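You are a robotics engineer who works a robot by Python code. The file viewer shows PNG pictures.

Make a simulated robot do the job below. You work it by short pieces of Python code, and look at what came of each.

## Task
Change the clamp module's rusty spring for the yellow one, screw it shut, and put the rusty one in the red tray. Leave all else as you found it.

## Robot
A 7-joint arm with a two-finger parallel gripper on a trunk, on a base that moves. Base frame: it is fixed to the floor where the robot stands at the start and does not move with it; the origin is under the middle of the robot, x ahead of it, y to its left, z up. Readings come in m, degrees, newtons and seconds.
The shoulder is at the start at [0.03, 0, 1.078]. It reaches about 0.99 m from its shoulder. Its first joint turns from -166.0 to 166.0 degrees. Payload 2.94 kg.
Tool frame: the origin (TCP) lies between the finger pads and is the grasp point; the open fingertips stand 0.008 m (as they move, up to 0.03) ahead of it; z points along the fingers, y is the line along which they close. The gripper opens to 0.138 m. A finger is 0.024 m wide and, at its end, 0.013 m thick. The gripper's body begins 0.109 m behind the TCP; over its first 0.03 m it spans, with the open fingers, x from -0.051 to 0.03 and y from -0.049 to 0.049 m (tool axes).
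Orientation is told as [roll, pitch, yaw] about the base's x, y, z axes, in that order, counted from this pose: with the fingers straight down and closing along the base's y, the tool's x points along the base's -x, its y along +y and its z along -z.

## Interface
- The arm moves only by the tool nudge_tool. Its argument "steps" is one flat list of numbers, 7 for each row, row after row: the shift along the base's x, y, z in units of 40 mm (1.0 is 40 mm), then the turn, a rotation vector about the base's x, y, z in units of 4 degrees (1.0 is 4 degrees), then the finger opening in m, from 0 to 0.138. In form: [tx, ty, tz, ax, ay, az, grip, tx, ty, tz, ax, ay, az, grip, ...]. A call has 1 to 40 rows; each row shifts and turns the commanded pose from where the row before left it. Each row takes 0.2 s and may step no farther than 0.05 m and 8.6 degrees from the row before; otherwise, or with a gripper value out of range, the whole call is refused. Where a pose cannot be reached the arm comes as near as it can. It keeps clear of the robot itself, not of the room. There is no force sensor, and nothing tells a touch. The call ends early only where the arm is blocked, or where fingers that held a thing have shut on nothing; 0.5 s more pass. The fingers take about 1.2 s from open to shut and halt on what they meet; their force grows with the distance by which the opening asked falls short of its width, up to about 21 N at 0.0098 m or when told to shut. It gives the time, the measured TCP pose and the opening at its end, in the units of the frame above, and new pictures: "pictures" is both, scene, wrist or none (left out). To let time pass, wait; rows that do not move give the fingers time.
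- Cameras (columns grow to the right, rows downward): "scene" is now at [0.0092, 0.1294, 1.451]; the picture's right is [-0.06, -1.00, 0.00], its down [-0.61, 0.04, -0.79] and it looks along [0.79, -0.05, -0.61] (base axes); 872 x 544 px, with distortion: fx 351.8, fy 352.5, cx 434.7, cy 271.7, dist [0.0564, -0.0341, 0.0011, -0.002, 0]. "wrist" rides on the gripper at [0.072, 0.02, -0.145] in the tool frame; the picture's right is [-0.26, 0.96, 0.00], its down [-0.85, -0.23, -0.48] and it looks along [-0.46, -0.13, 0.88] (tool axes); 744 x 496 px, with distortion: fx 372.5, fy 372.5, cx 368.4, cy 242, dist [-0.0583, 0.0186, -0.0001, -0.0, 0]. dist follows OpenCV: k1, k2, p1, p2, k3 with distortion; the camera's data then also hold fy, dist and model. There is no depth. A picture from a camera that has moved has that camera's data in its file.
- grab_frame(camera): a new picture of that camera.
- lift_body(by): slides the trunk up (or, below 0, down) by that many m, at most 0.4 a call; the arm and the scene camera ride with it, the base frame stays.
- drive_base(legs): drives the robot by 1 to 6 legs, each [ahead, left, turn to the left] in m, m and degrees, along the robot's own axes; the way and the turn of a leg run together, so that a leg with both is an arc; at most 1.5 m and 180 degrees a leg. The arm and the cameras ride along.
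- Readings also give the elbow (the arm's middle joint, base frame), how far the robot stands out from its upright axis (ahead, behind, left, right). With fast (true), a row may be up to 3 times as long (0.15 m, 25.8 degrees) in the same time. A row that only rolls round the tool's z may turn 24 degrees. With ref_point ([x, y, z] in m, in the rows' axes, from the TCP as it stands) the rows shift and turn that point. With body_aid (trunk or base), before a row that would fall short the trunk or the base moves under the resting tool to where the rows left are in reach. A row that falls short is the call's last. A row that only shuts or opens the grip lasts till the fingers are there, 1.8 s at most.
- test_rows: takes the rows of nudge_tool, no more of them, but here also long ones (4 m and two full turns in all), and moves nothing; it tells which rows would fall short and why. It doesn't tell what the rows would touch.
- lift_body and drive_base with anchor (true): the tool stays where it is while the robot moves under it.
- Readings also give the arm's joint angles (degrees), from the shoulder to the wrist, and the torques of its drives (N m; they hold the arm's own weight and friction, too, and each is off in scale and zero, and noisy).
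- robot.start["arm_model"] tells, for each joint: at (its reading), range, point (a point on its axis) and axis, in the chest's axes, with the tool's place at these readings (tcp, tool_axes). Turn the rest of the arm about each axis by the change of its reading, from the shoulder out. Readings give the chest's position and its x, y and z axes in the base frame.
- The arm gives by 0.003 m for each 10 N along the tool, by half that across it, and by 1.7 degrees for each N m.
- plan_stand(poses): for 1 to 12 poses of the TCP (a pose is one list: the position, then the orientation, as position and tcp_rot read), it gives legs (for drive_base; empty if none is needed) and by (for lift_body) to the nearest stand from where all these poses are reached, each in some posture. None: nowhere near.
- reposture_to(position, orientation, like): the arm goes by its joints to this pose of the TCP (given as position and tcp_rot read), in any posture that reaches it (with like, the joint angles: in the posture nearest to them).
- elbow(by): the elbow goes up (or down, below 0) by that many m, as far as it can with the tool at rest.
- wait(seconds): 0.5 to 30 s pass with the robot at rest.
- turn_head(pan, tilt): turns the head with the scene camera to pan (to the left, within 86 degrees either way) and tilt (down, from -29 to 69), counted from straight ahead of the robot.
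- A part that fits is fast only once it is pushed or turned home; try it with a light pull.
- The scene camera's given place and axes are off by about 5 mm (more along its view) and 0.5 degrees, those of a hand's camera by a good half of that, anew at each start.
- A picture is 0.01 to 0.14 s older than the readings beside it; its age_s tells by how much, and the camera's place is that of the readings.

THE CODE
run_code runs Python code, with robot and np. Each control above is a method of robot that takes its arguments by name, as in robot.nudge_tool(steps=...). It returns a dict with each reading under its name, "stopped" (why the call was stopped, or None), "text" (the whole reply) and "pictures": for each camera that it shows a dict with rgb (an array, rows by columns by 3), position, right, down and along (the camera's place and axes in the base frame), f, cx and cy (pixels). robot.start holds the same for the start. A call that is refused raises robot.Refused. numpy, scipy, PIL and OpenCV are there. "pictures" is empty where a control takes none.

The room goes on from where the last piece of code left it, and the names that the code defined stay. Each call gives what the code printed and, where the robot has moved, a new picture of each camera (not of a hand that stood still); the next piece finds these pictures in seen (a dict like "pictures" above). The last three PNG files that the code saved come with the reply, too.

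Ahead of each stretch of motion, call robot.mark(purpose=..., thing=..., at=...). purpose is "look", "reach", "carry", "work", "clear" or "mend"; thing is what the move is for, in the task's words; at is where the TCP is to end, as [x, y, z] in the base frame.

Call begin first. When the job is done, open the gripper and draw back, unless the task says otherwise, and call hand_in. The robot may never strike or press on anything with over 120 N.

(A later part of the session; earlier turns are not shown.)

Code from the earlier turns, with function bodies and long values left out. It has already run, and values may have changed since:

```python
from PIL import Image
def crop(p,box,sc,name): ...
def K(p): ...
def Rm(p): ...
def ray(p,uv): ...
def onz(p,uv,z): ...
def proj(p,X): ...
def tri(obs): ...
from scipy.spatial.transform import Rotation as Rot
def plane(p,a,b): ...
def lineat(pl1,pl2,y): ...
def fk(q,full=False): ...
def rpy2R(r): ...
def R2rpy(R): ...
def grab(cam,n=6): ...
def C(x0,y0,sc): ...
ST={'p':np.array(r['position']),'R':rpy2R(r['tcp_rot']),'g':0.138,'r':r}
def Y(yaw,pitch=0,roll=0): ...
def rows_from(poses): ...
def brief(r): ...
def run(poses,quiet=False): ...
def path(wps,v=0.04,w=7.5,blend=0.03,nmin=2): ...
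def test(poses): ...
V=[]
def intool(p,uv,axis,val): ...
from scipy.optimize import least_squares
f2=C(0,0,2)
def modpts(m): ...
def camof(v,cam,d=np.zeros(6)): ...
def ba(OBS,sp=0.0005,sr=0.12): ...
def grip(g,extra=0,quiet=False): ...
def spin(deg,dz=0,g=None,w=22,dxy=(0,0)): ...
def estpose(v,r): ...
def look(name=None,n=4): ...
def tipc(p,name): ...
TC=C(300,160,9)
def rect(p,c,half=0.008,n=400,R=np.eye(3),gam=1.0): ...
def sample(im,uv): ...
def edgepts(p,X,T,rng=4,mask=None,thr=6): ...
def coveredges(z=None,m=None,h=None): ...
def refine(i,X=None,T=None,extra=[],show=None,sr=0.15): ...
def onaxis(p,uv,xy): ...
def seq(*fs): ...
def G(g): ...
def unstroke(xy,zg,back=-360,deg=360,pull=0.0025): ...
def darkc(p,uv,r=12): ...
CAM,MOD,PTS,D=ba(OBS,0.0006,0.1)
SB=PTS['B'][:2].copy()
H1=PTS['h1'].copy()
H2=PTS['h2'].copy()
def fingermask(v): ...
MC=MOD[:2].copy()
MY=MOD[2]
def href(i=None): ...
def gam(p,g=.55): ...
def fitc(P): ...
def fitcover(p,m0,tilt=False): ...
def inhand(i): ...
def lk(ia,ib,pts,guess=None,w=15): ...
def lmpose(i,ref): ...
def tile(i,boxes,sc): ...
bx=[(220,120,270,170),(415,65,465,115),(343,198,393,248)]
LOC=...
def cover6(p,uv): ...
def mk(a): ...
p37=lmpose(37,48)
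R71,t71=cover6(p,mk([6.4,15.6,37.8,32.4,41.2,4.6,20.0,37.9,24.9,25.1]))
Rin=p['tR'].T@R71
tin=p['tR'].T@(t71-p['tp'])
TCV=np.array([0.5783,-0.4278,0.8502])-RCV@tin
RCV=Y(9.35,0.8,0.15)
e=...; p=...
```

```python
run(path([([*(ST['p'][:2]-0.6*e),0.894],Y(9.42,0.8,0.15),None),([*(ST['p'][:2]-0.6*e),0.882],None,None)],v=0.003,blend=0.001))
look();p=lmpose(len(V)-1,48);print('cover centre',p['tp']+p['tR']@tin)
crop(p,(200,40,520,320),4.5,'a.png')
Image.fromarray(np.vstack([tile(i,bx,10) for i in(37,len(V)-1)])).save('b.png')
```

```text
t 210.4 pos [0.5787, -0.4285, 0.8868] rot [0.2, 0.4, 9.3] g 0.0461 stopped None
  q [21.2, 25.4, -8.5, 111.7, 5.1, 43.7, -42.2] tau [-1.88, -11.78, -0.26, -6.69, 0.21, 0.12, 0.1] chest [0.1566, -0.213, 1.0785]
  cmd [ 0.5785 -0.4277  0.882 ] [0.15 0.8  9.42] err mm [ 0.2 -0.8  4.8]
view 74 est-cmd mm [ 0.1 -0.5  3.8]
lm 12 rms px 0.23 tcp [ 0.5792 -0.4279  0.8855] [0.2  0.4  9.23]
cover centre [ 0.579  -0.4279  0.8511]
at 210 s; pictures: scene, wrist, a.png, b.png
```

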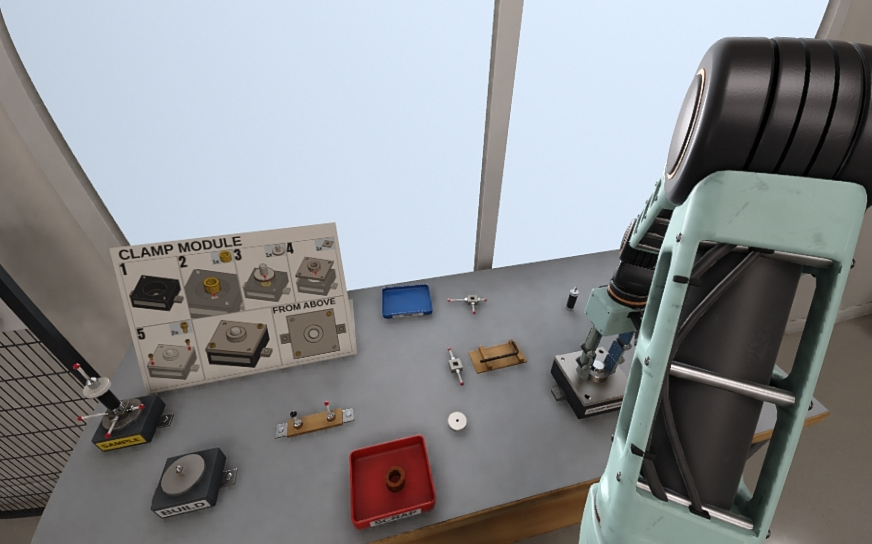

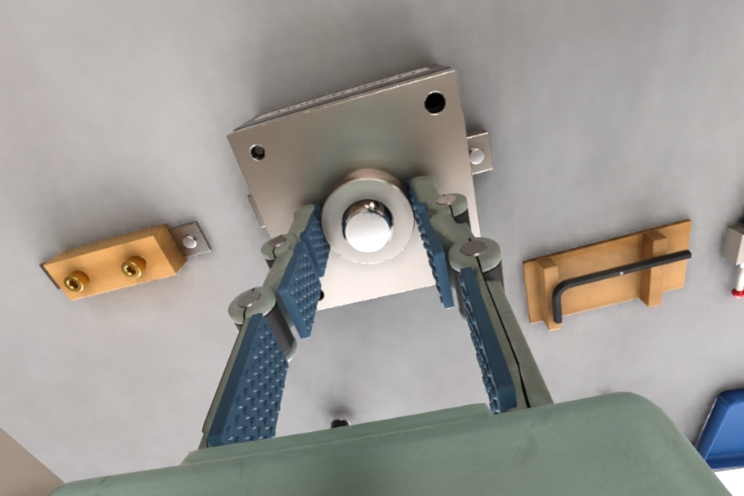

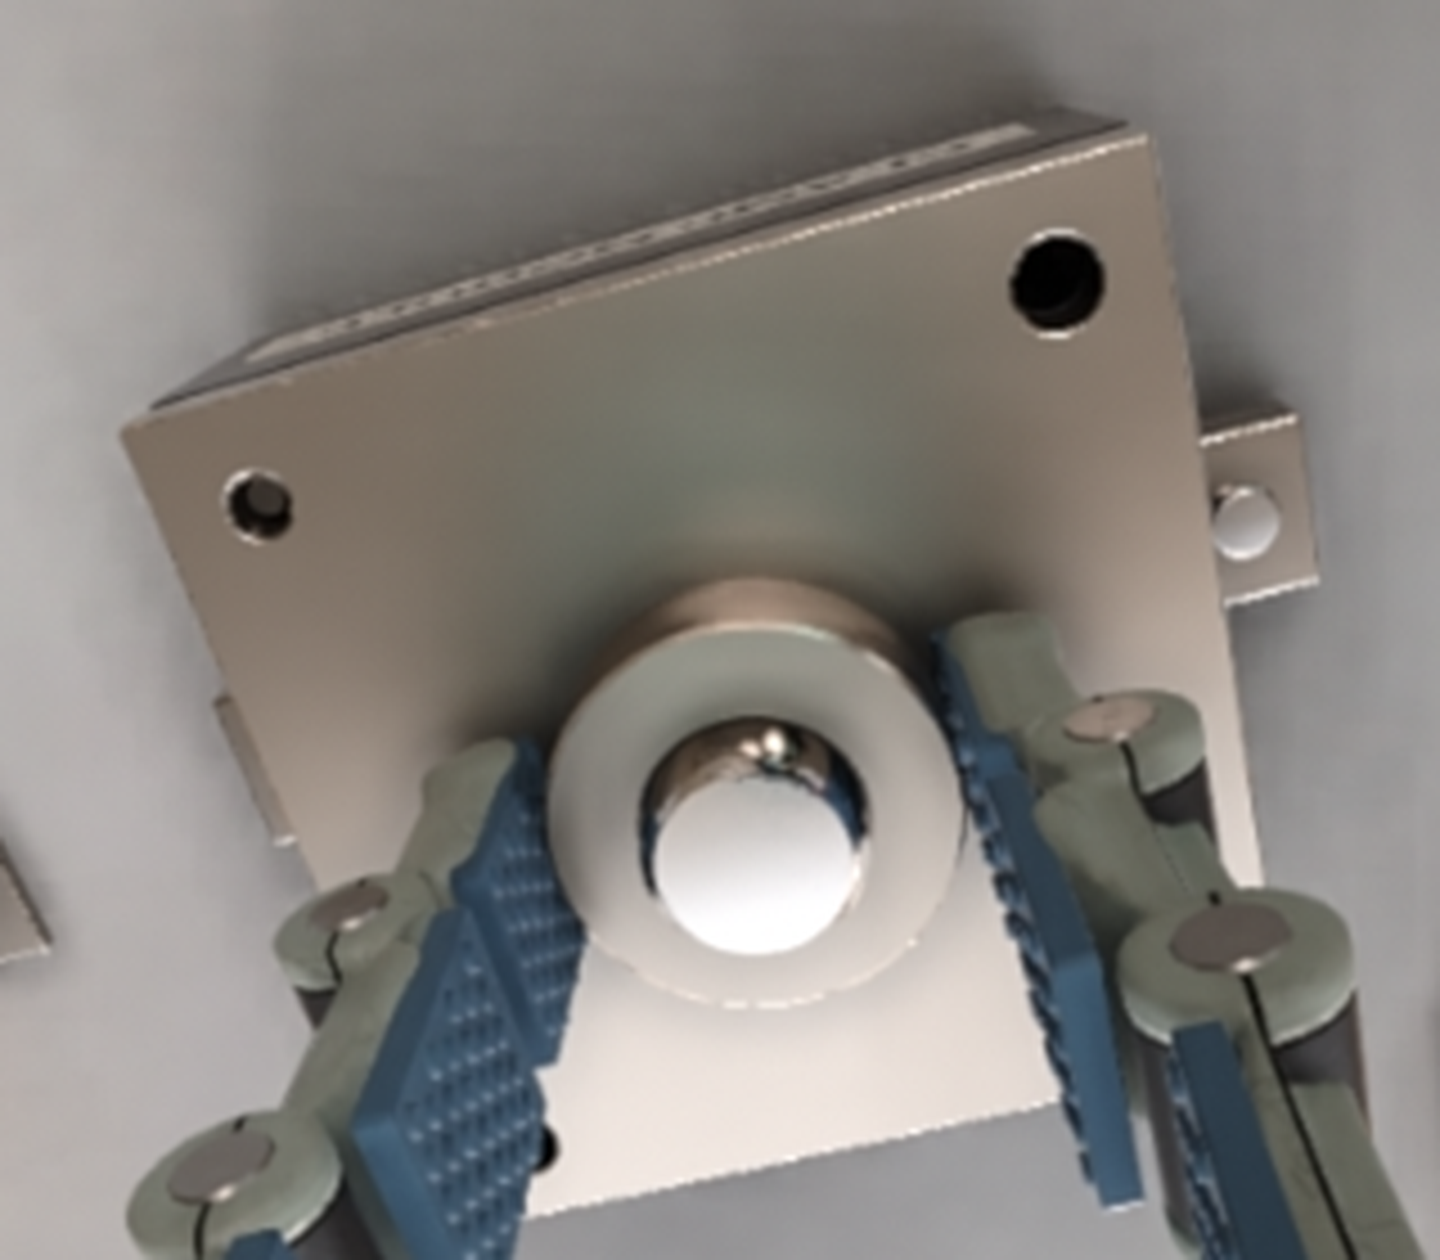

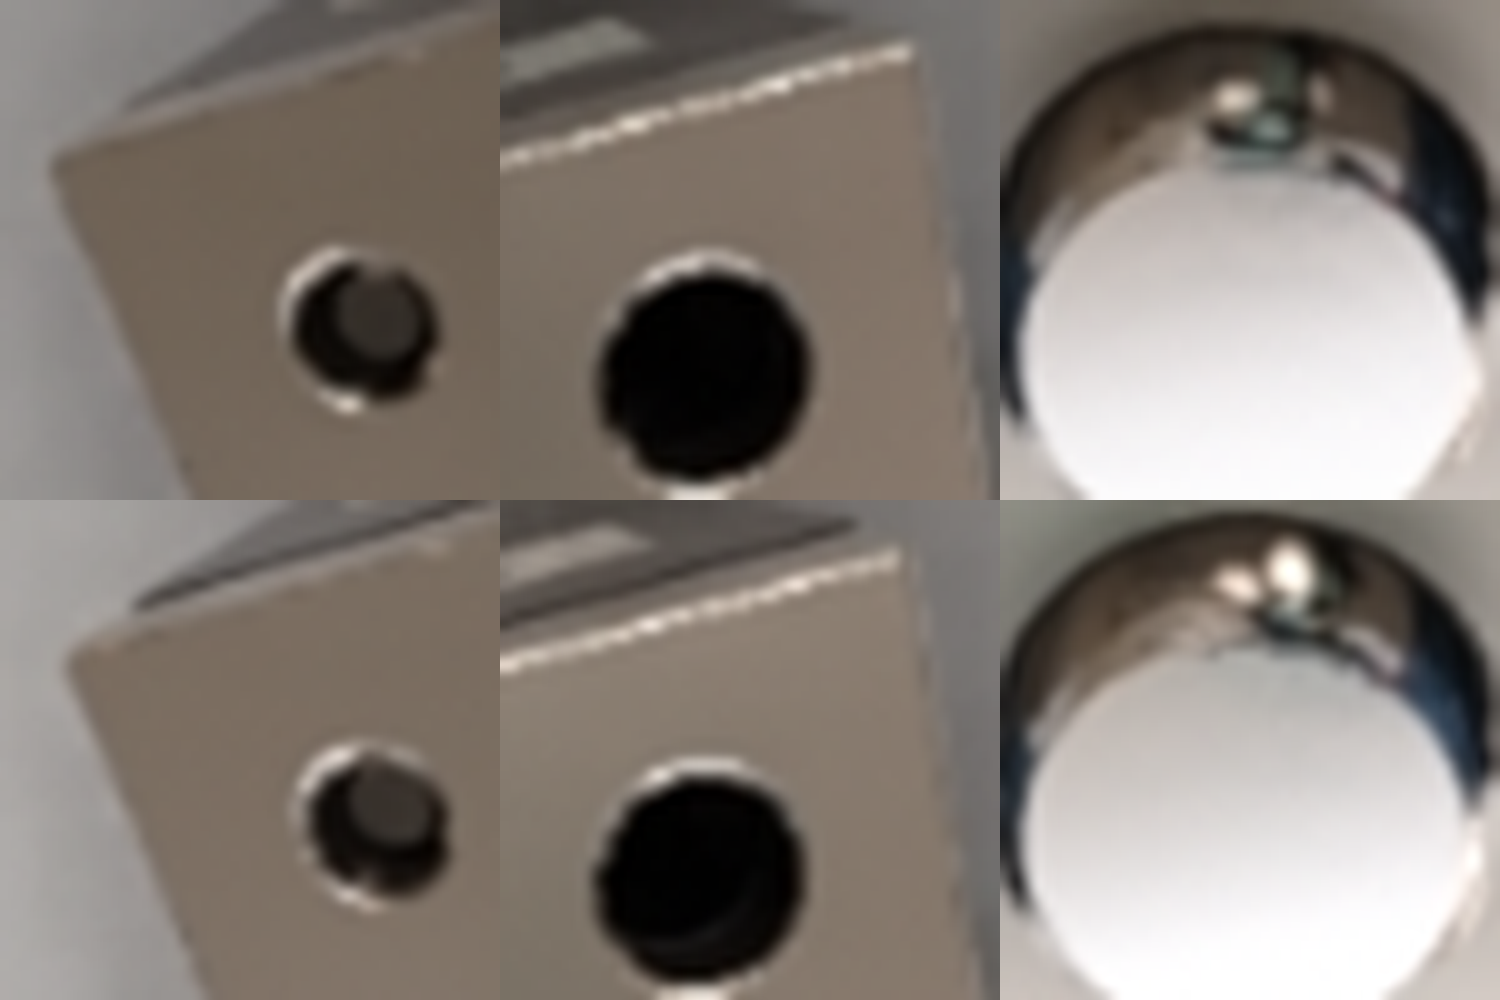

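```python
robot.mark(purpose="clear",thing="clamp module's cover",at=[*MC,0.925])
q=ST['p']+[0,0,0.002]
run([(q,ST['R'],0.0),(q,ST['R'],0.058)])
look();p=lmpose(len(V)-1,48)
Image.fromarray(np.vstack([tile(i,bx,10) for i in(37,len(V)-1)])).save('b.png')
robot.mark(purpose="reach",thing="rear screw",at=[*H1[:2],0.848])
run(path([([*MC,0.927],Y(14),0.056),([0.598,-0.51,0.925],Y(40),0.036),([*H1[:2],0.895],Y(68),0.026),([*H1[:2],0.866],Y(75),0.026)],w=8.3,v=0.025,blend=0.014))
p=look('c.png');tipc(p,'a.png')
```

```text
t 211.4 pos [0.5795, -0.4282, 0.8828] rot [0.2, 0.5, 9.3] g 0.0576 stopped None
  q [21.2, 25.6, -8.5, 111.7, 5.1, 43.6, -42.1] tau [-0.77, -11.83, -0.7, -6.42, -0.05, 0.09, -0.04] chest [0.1566, -0.2128, 1.0783]
  cmd [ 0.5785 -0.4277  0.884 ] [0.15 0.8  9.42] err mm [ 1.  -0.5 -1.2]
view 75 est-cmd mm [ 0.9 -0.2 -0.6]
lm 10 rms px 0.28 tcp [ 0.5793 -0.4277  0.8838] [0.22 0.44 9.27]
t 214.3 pos [0.6162, -0.5882, 0.8651] rot [0.0, -0.1, 75.1] g 0.0252 stopped None
  q [43.8, 42.6, 4.3, 84.3, -3.5, 53.3, -113.9] tau [-0.78, -16.22, 0.13, -6.87, 0.05, 0.01, 0.02] chest [0.1566, -0.2128, 1.0783]
  cmd [ 0.6151 -0.5901  0.866 ] [ 0.  0. 75.] err mm [ 1.1  1.9 -0.9]
view 76 est-cmd mm [1.5 1.9 0.1]
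at 214 s; pictures: scene, wrist, b.png, c.png, a.png
```

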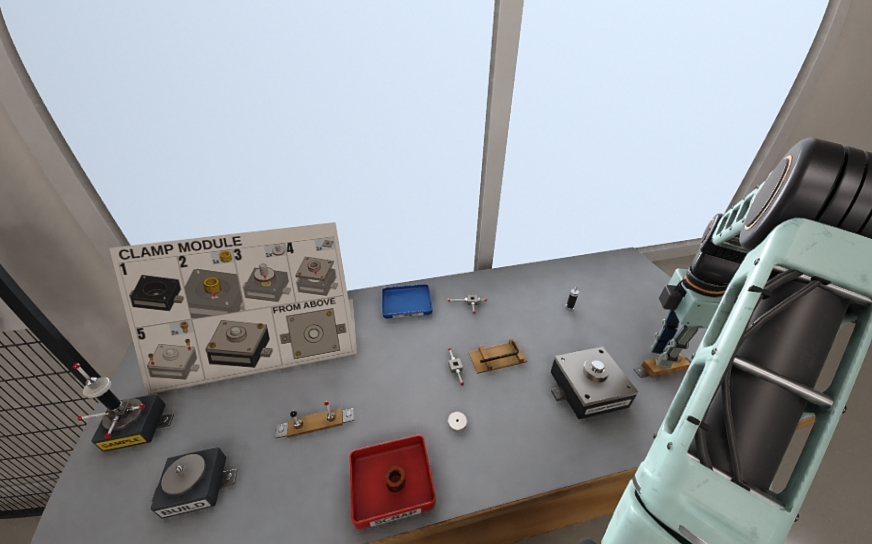

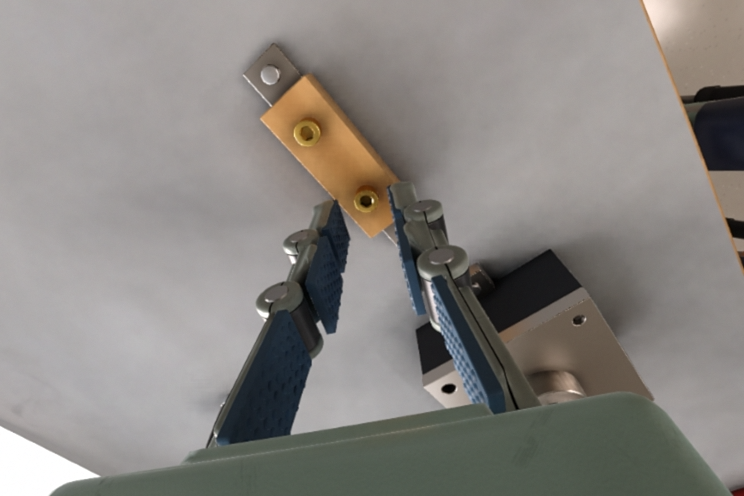

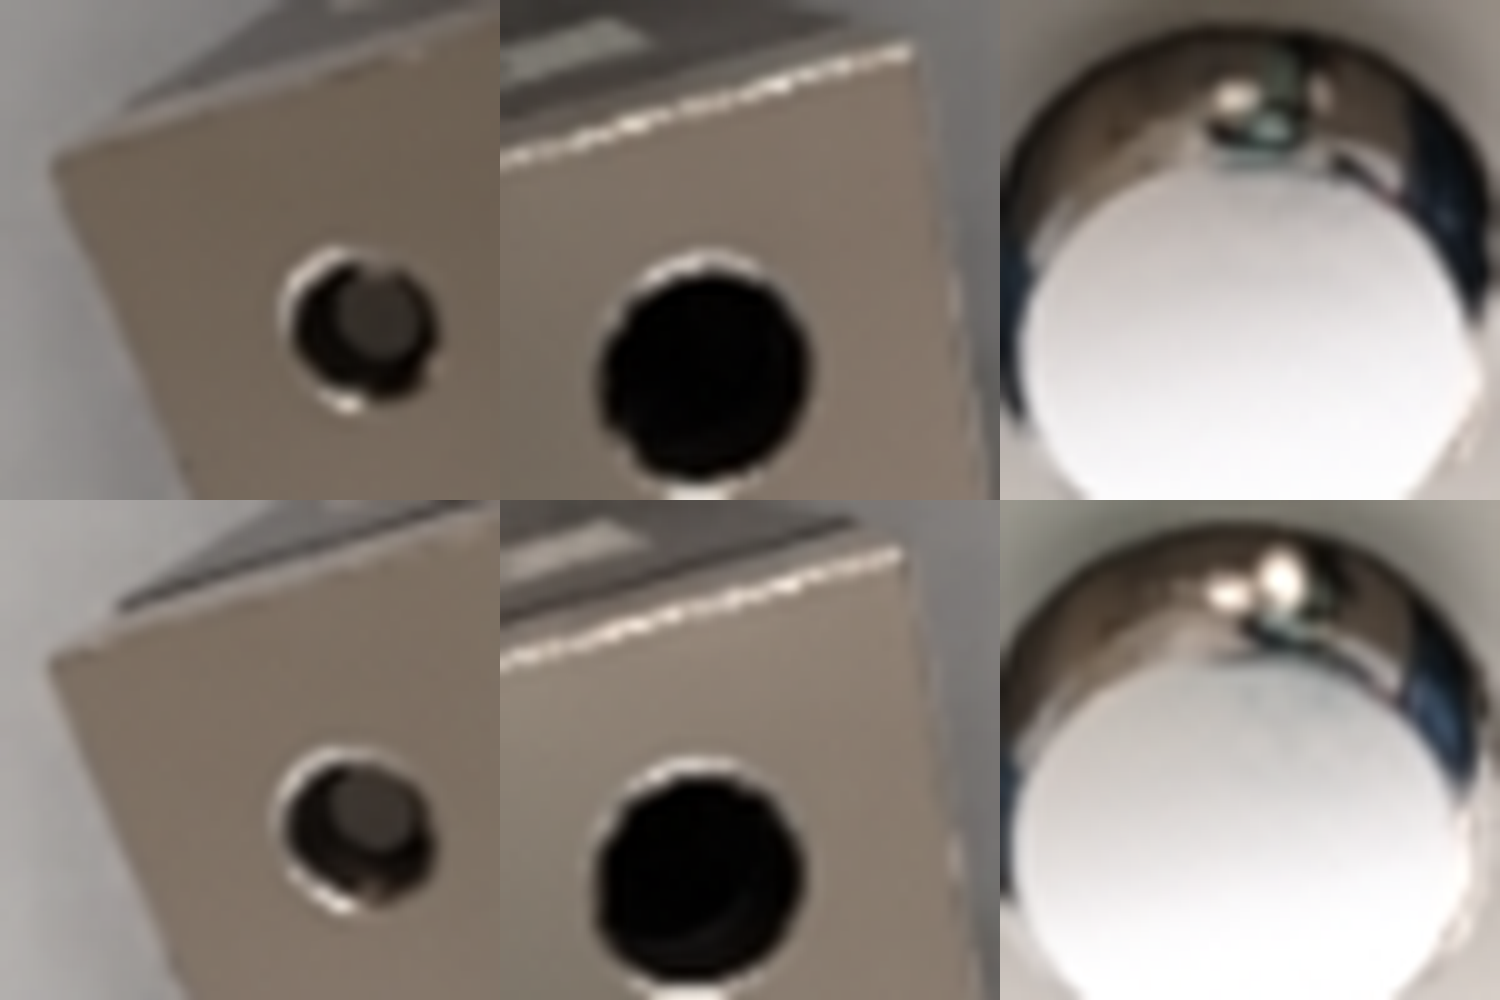

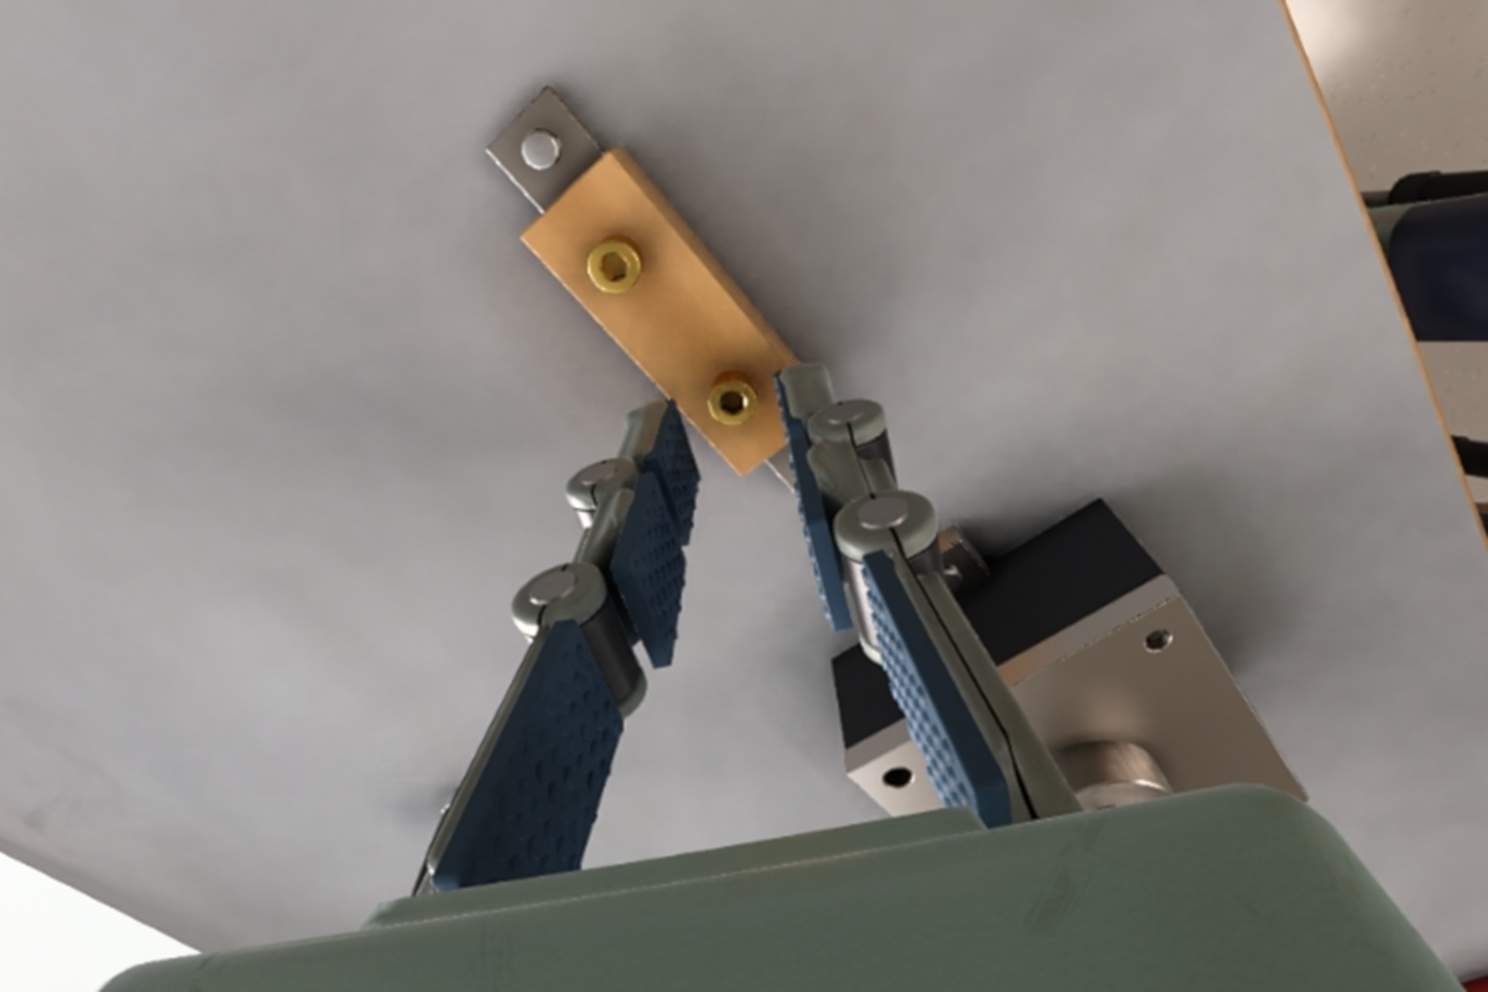

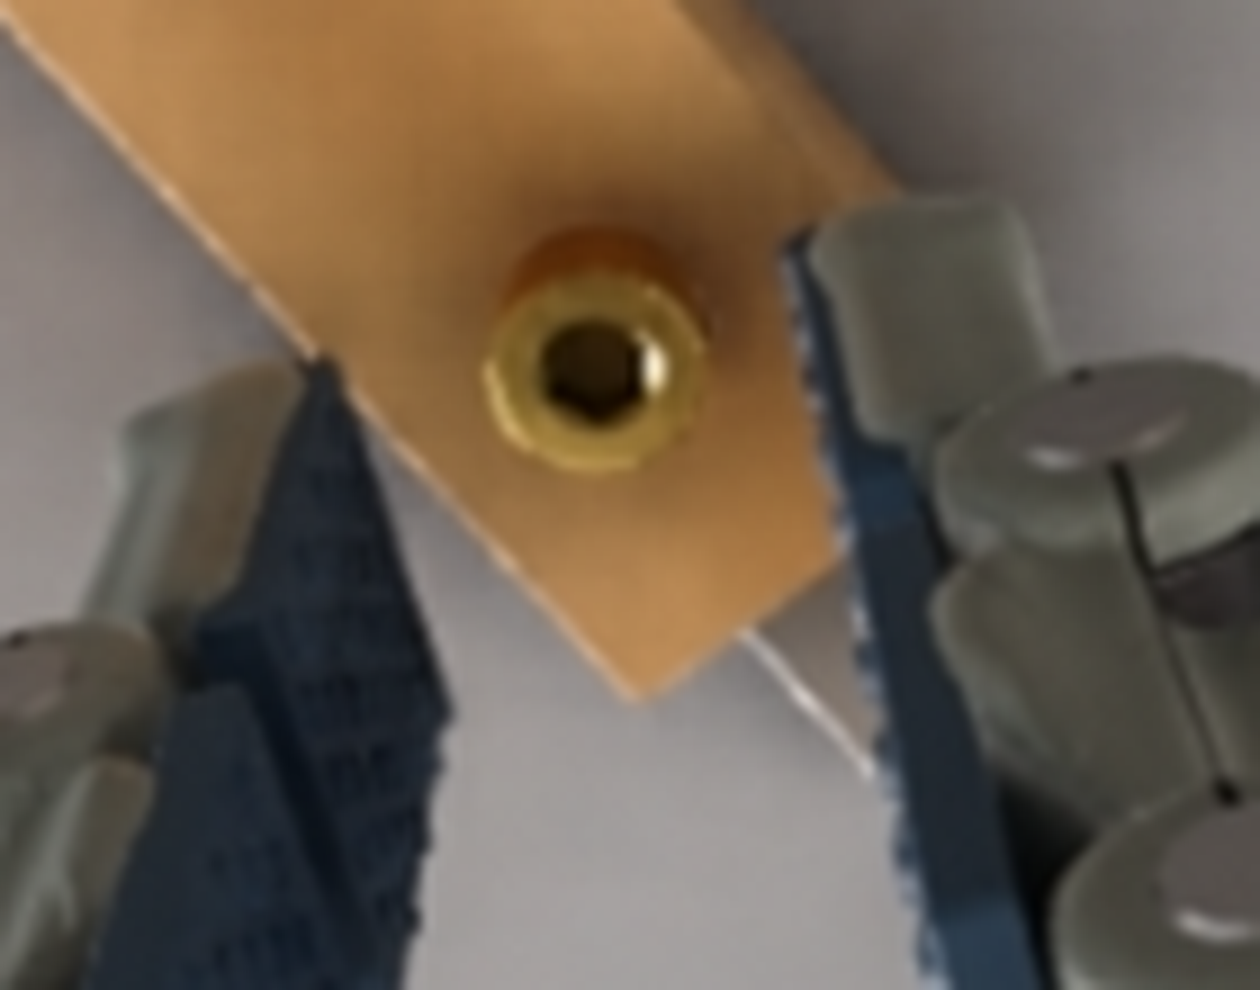

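```python
h=onz(p,TC(596,371),0.8243);print(h,H1,onz(p,f2(614,266),0.8245),H2)
S2pos=onz(p,f2(614,266),0.8245)
run(path([([*h[:2],0.858],None,0.022),([*h[:2],0.848],None,0.022)],v=0.004,blend=0.003))
p=look();tipc(p,'a.png')
```

```text
[ 0.6162 -0.5908  0.8243] [ 0.6151 -0.5901  0.8163] [ 0.6232 -0.6368  0.8245] [ 0.6228 -0.6373  0.8166]
t 215.9 pos [0.6169, -0.589, 0.8483] rot [0.0, -0.1, 75.0] g 0.0222 stopped None
  q [43.8, 44.3, 4.2, 84.3, -3.7, 51.5, -113.7] tau [-0.92, -16.02, 0.16, -6.55, -0.1, -0.05, 0.0] chest [0.1565, -0.2127, 1.0784]
  cmd [ 0.6162 -0.5908  0.848 ] [ 0.  0. 75.] err mm [0.7 1.8 0.3]
view 77 est-cmd mm [0.5 1.1 0.6]
at 216 s; pictures: scene, wrist, a.png
```

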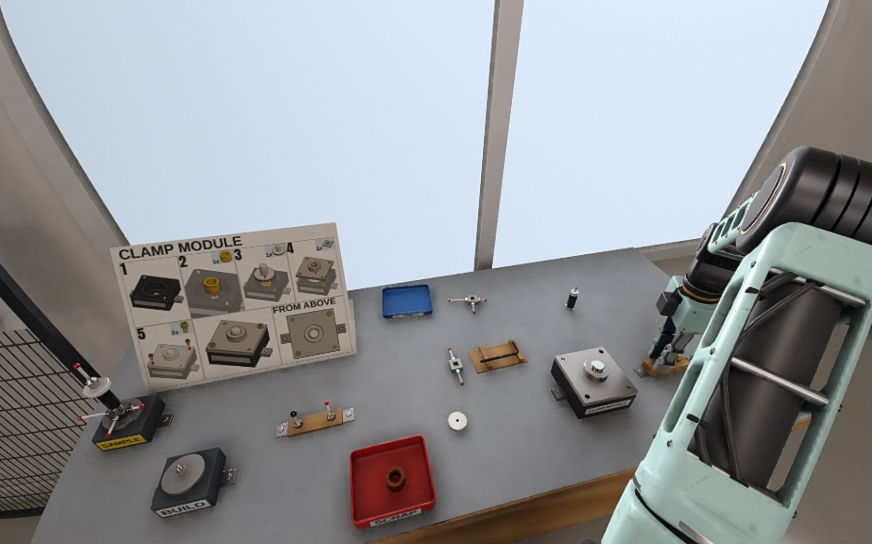

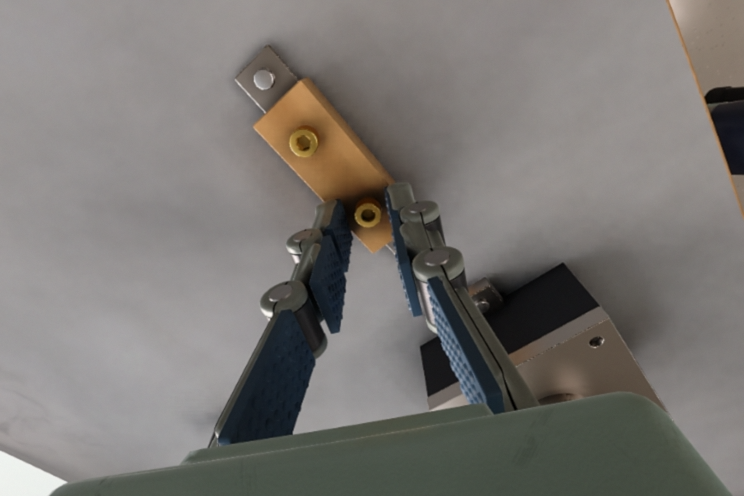

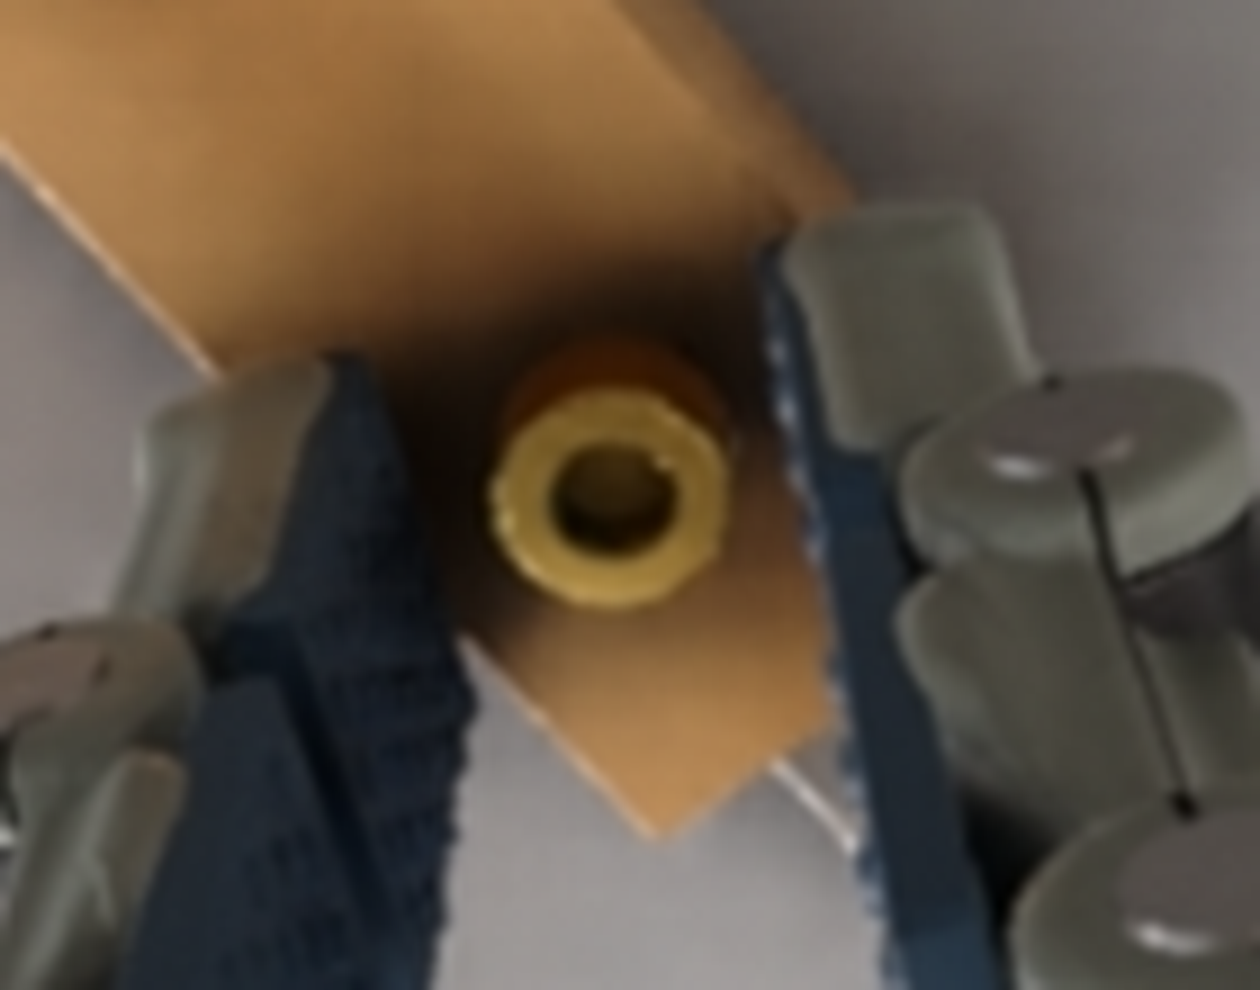

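```python
h=onz(p,TC(613,497),0.8243);e=(h-p['tp'])[:2];print(e)
ST['p']=ST['p']-np.r_[0.8*e,0]
tg=ST['p']+np.r_[0.8*e,-0.0002]
r=run(seq(lambda:path([(tg,None,None)],v=0.002),G(0.0)))
p=look();tipc(p,'a.png');iBgrip=len(V)-1
```

```text
[-0.0011 -0.0017]
t 217.0 pos [0.6156, -0.5914, 0.8481] rot [0.0, -0.1, 75.0] g 0.013 stopped None
  q [44.0, 44.3, 4.2, 84.3, -3.7, 51.6, -114.0] tau [-1.06, -16.16, 0.27, -7.04, -0.06, 0.01, 0.0] chest [0.1566, -0.2128, 1.0783]
  cmd [ 0.6162 -0.5908  0.8478] [ 0.  0. 75.] err mm [-0.6 -0.6  0.3]
view 78 est-cmd mm [-0.8 -1.2  0.8]
at 217 s; pictures: scene, wrist, a.png
```

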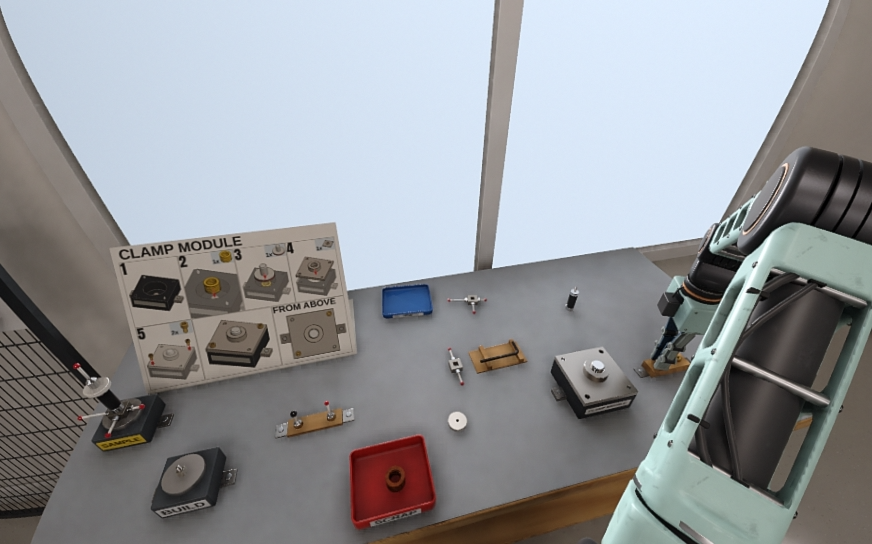

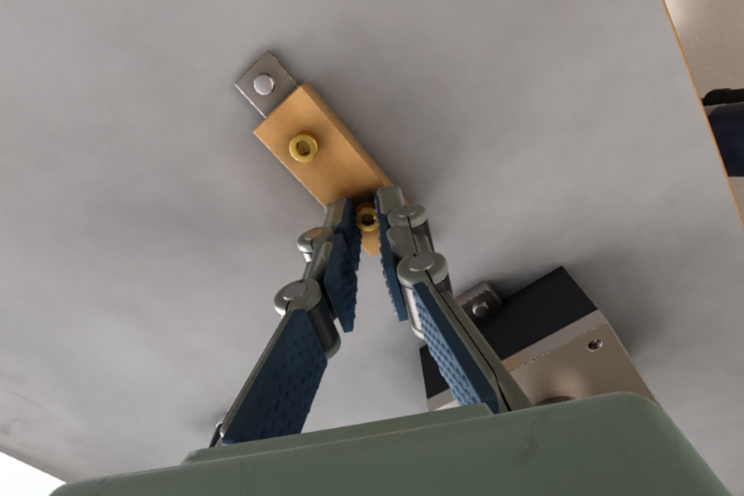

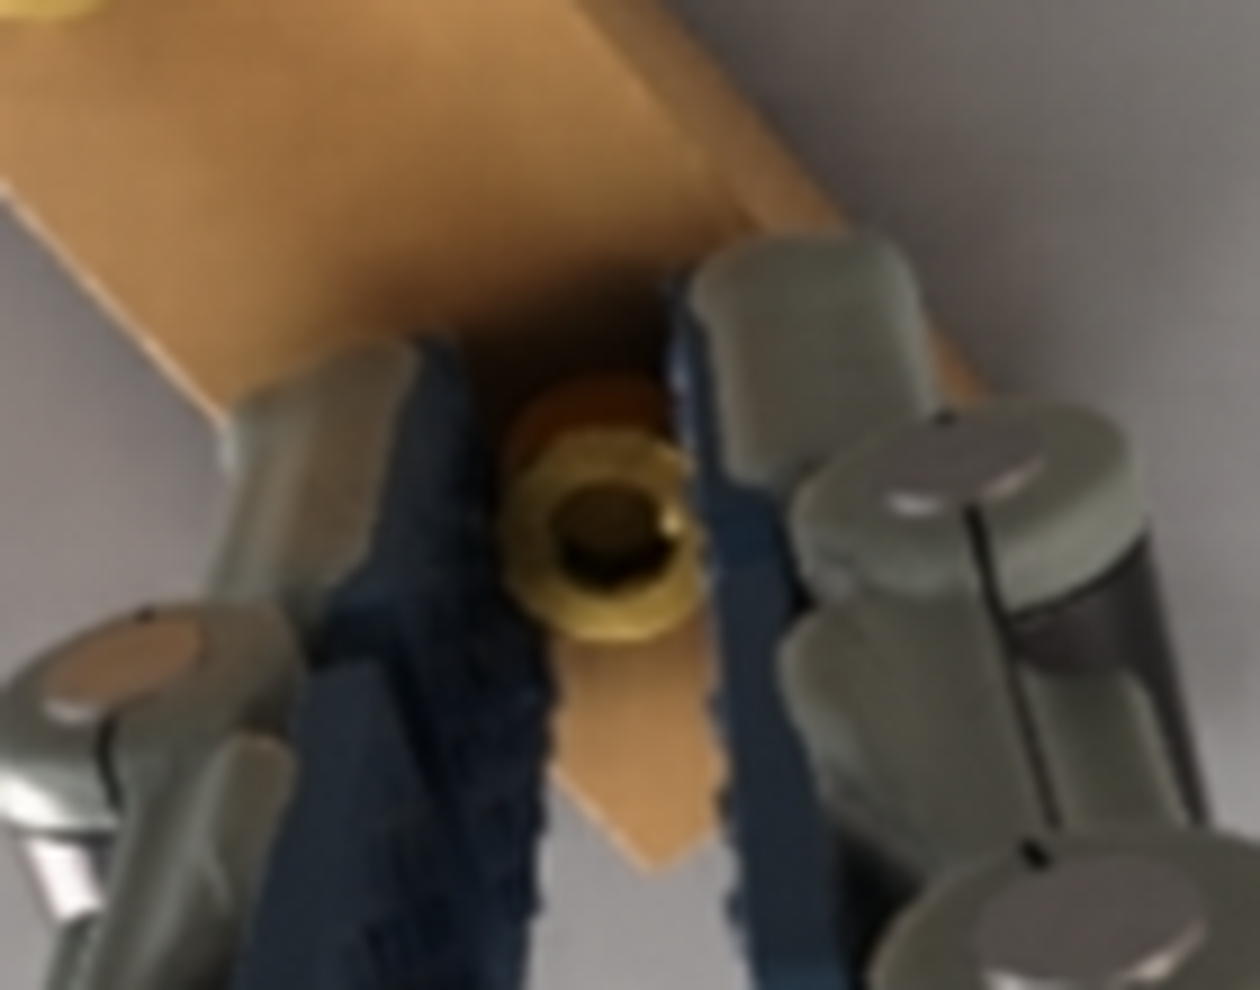

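```python
ST['p']=ST['p']+np.array([-0.0004,-0.0006,0.0002])
robot.mark(purpose="carry",thing="rear screw",at=[*SB,0.887])
ps=seq(lambda:path([([*ST['p'][:2],0.885],Y(78),None),([0.62,-0.55,0.922],Y(105),None),([*SB,0.922],Y(137),None),([*SB,0.915],Y(140),None)],w=8.3,v=0.02,blend=0.012),lambda:path([([*SB,0.908],None,None)],v=0.0025))
test(ps);run(ps)
p=look('c.png');tipc(p,'a.png');p=refine(len(V)-1)
```

```text
every row is in reach
t 220.8 pos [0.6292, -0.4646, 0.9086] rot [-0.2, 0.0, 139.9] g 0.013 stopped None
  q [45.4, 32.0, 21.3, 97.9, -13.8, 52.6, -158.7] tau [-0.96, -13.17, 1.35, -6.86, -0.11, -0.01, -0.02] chest [0.1566, -0.2128, 1.0783]
  cmd [ 0.6288 -0.4642  0.908 ] [  0.   0. 140.] err mm [ 0.4 -0.4  0.6]
view 79 est-cmd mm [0.5 0.2 1. ]
refine 79 n 74 med 0.01 d [ 0.48 -1.17  0.53] [0.02 0.01 0.01] tcp [ 0.6298 -0.4652  0.9095] rpy [ -0.2    0.01 139.79]
at 221 s; pictures: scene, wrist, c.png, a.png
```

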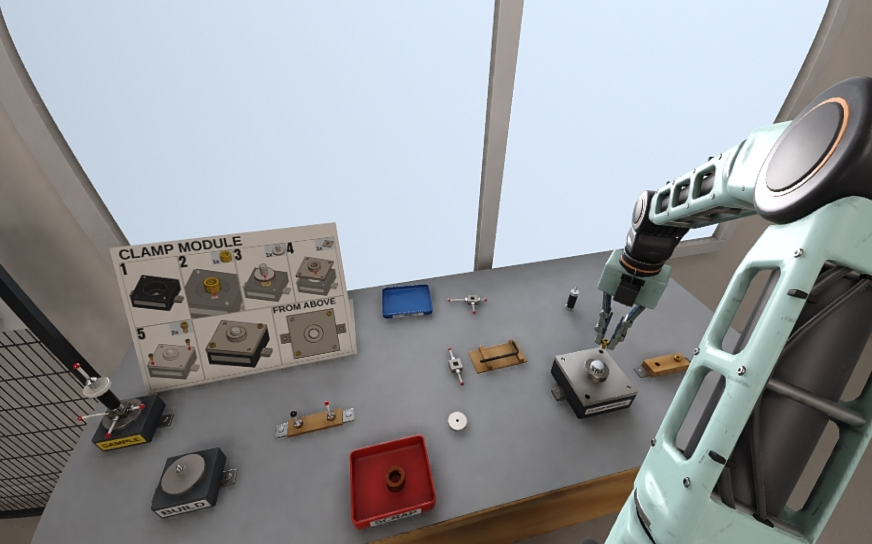

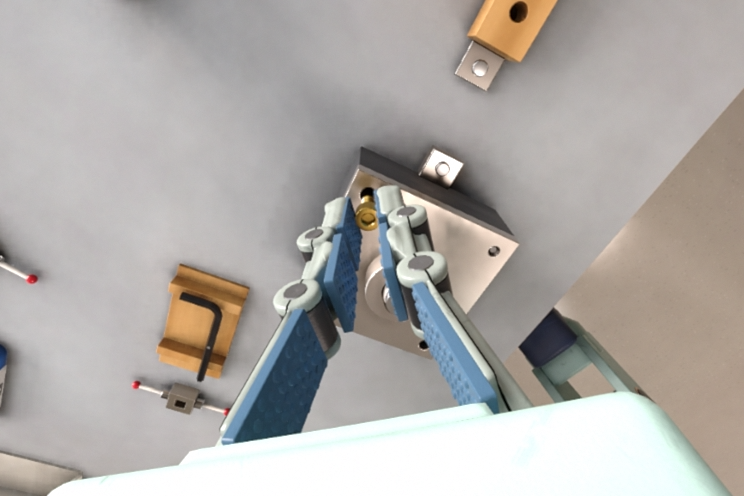

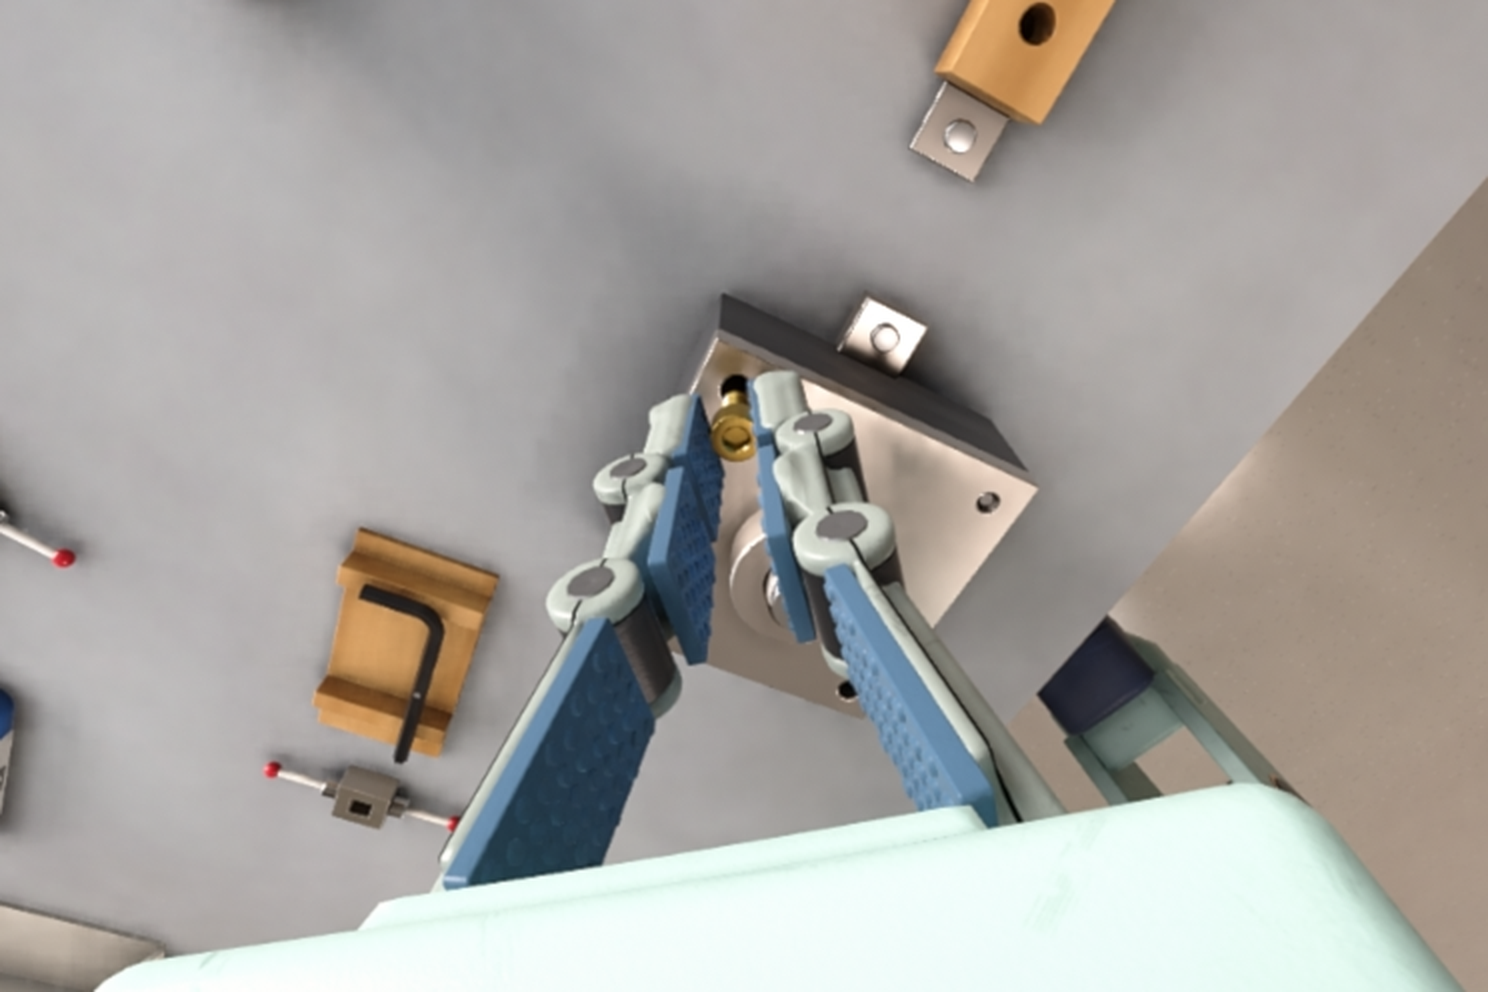

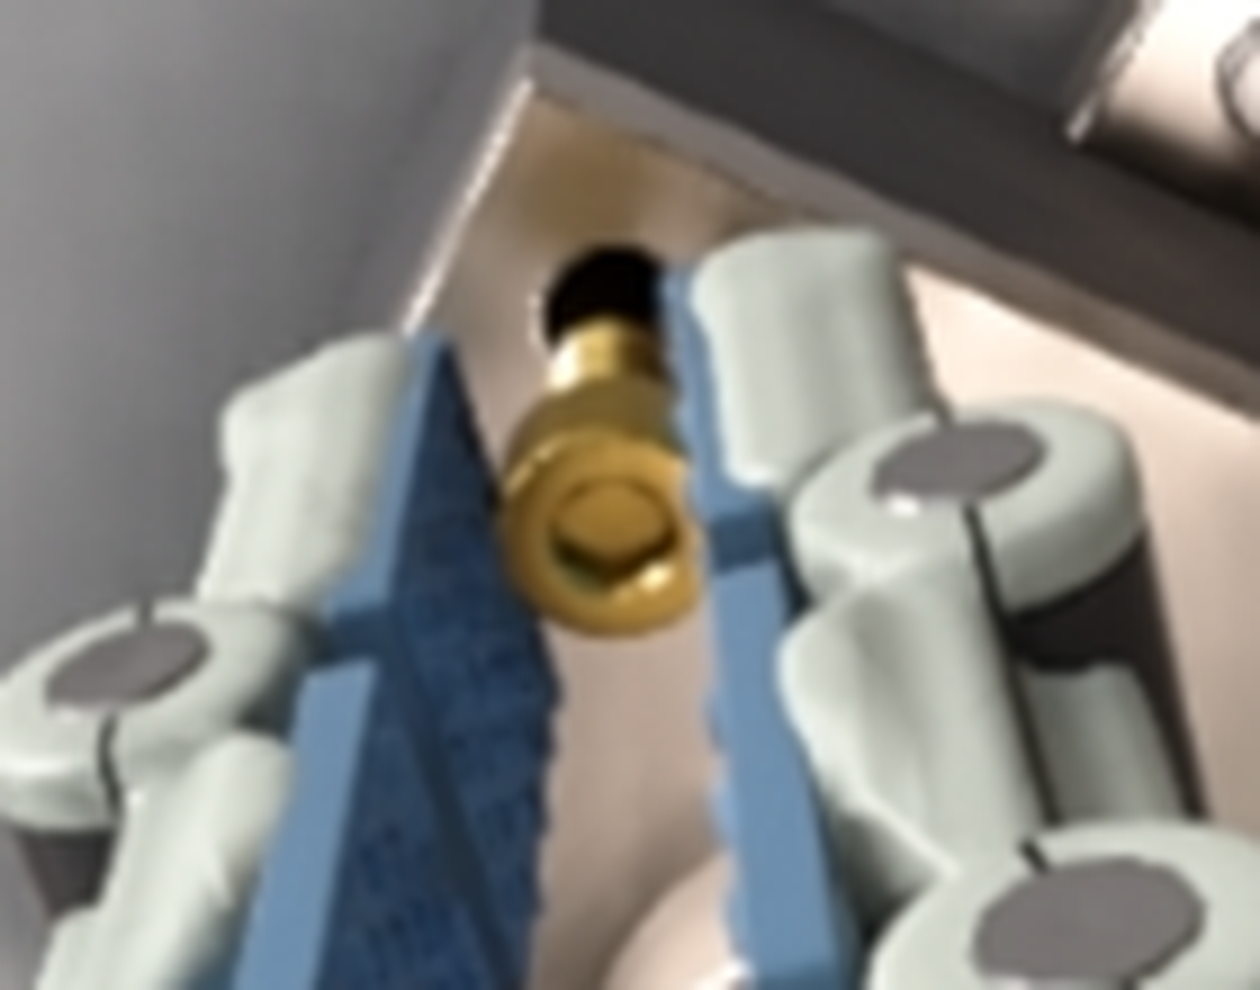

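```python
robot.mark(purpose='carry',thing='rear screw',at=[0.6288,-0.4642,0.886])
r=run(path([([0.6287,-0.4642,0.8935],None,None)],v=0.003))
p=look('w.png');tipc(p,'a.png');p=refine(len(V)-1)
```

```text
t 222.5 pos [0.6297, -0.4634, 0.8926] rot [-0.2, 0.0, 139.7] g 0.013 stopped None
  q [45.0, 33.3, 20.9, 98.6, -14.4, 50.6, -158.1] tau [-1.23, -13.92, 1.25, -6.84, -0.1, 0.01, 0.0] chest [0.1567, -0.2128, 1.0783]
  cmd [ 0.6287 -0.4642  0.8935] [  0.   0. 140.] err mm [ 1.   0.8 -0.9]
view 80 est-cmd mm [ 0.9  0.4 -0.7]
refine 80 n 69 med 0.02 d [ 0.57 -0.86  1.22] [0.07 0.01 0.01] tcp [ 0.6301 -0.4647  0.894 ] rpy [ -0.21   0.04 139.68]
at 223 s; pictures: scene, wrist, w.png, a.png
```

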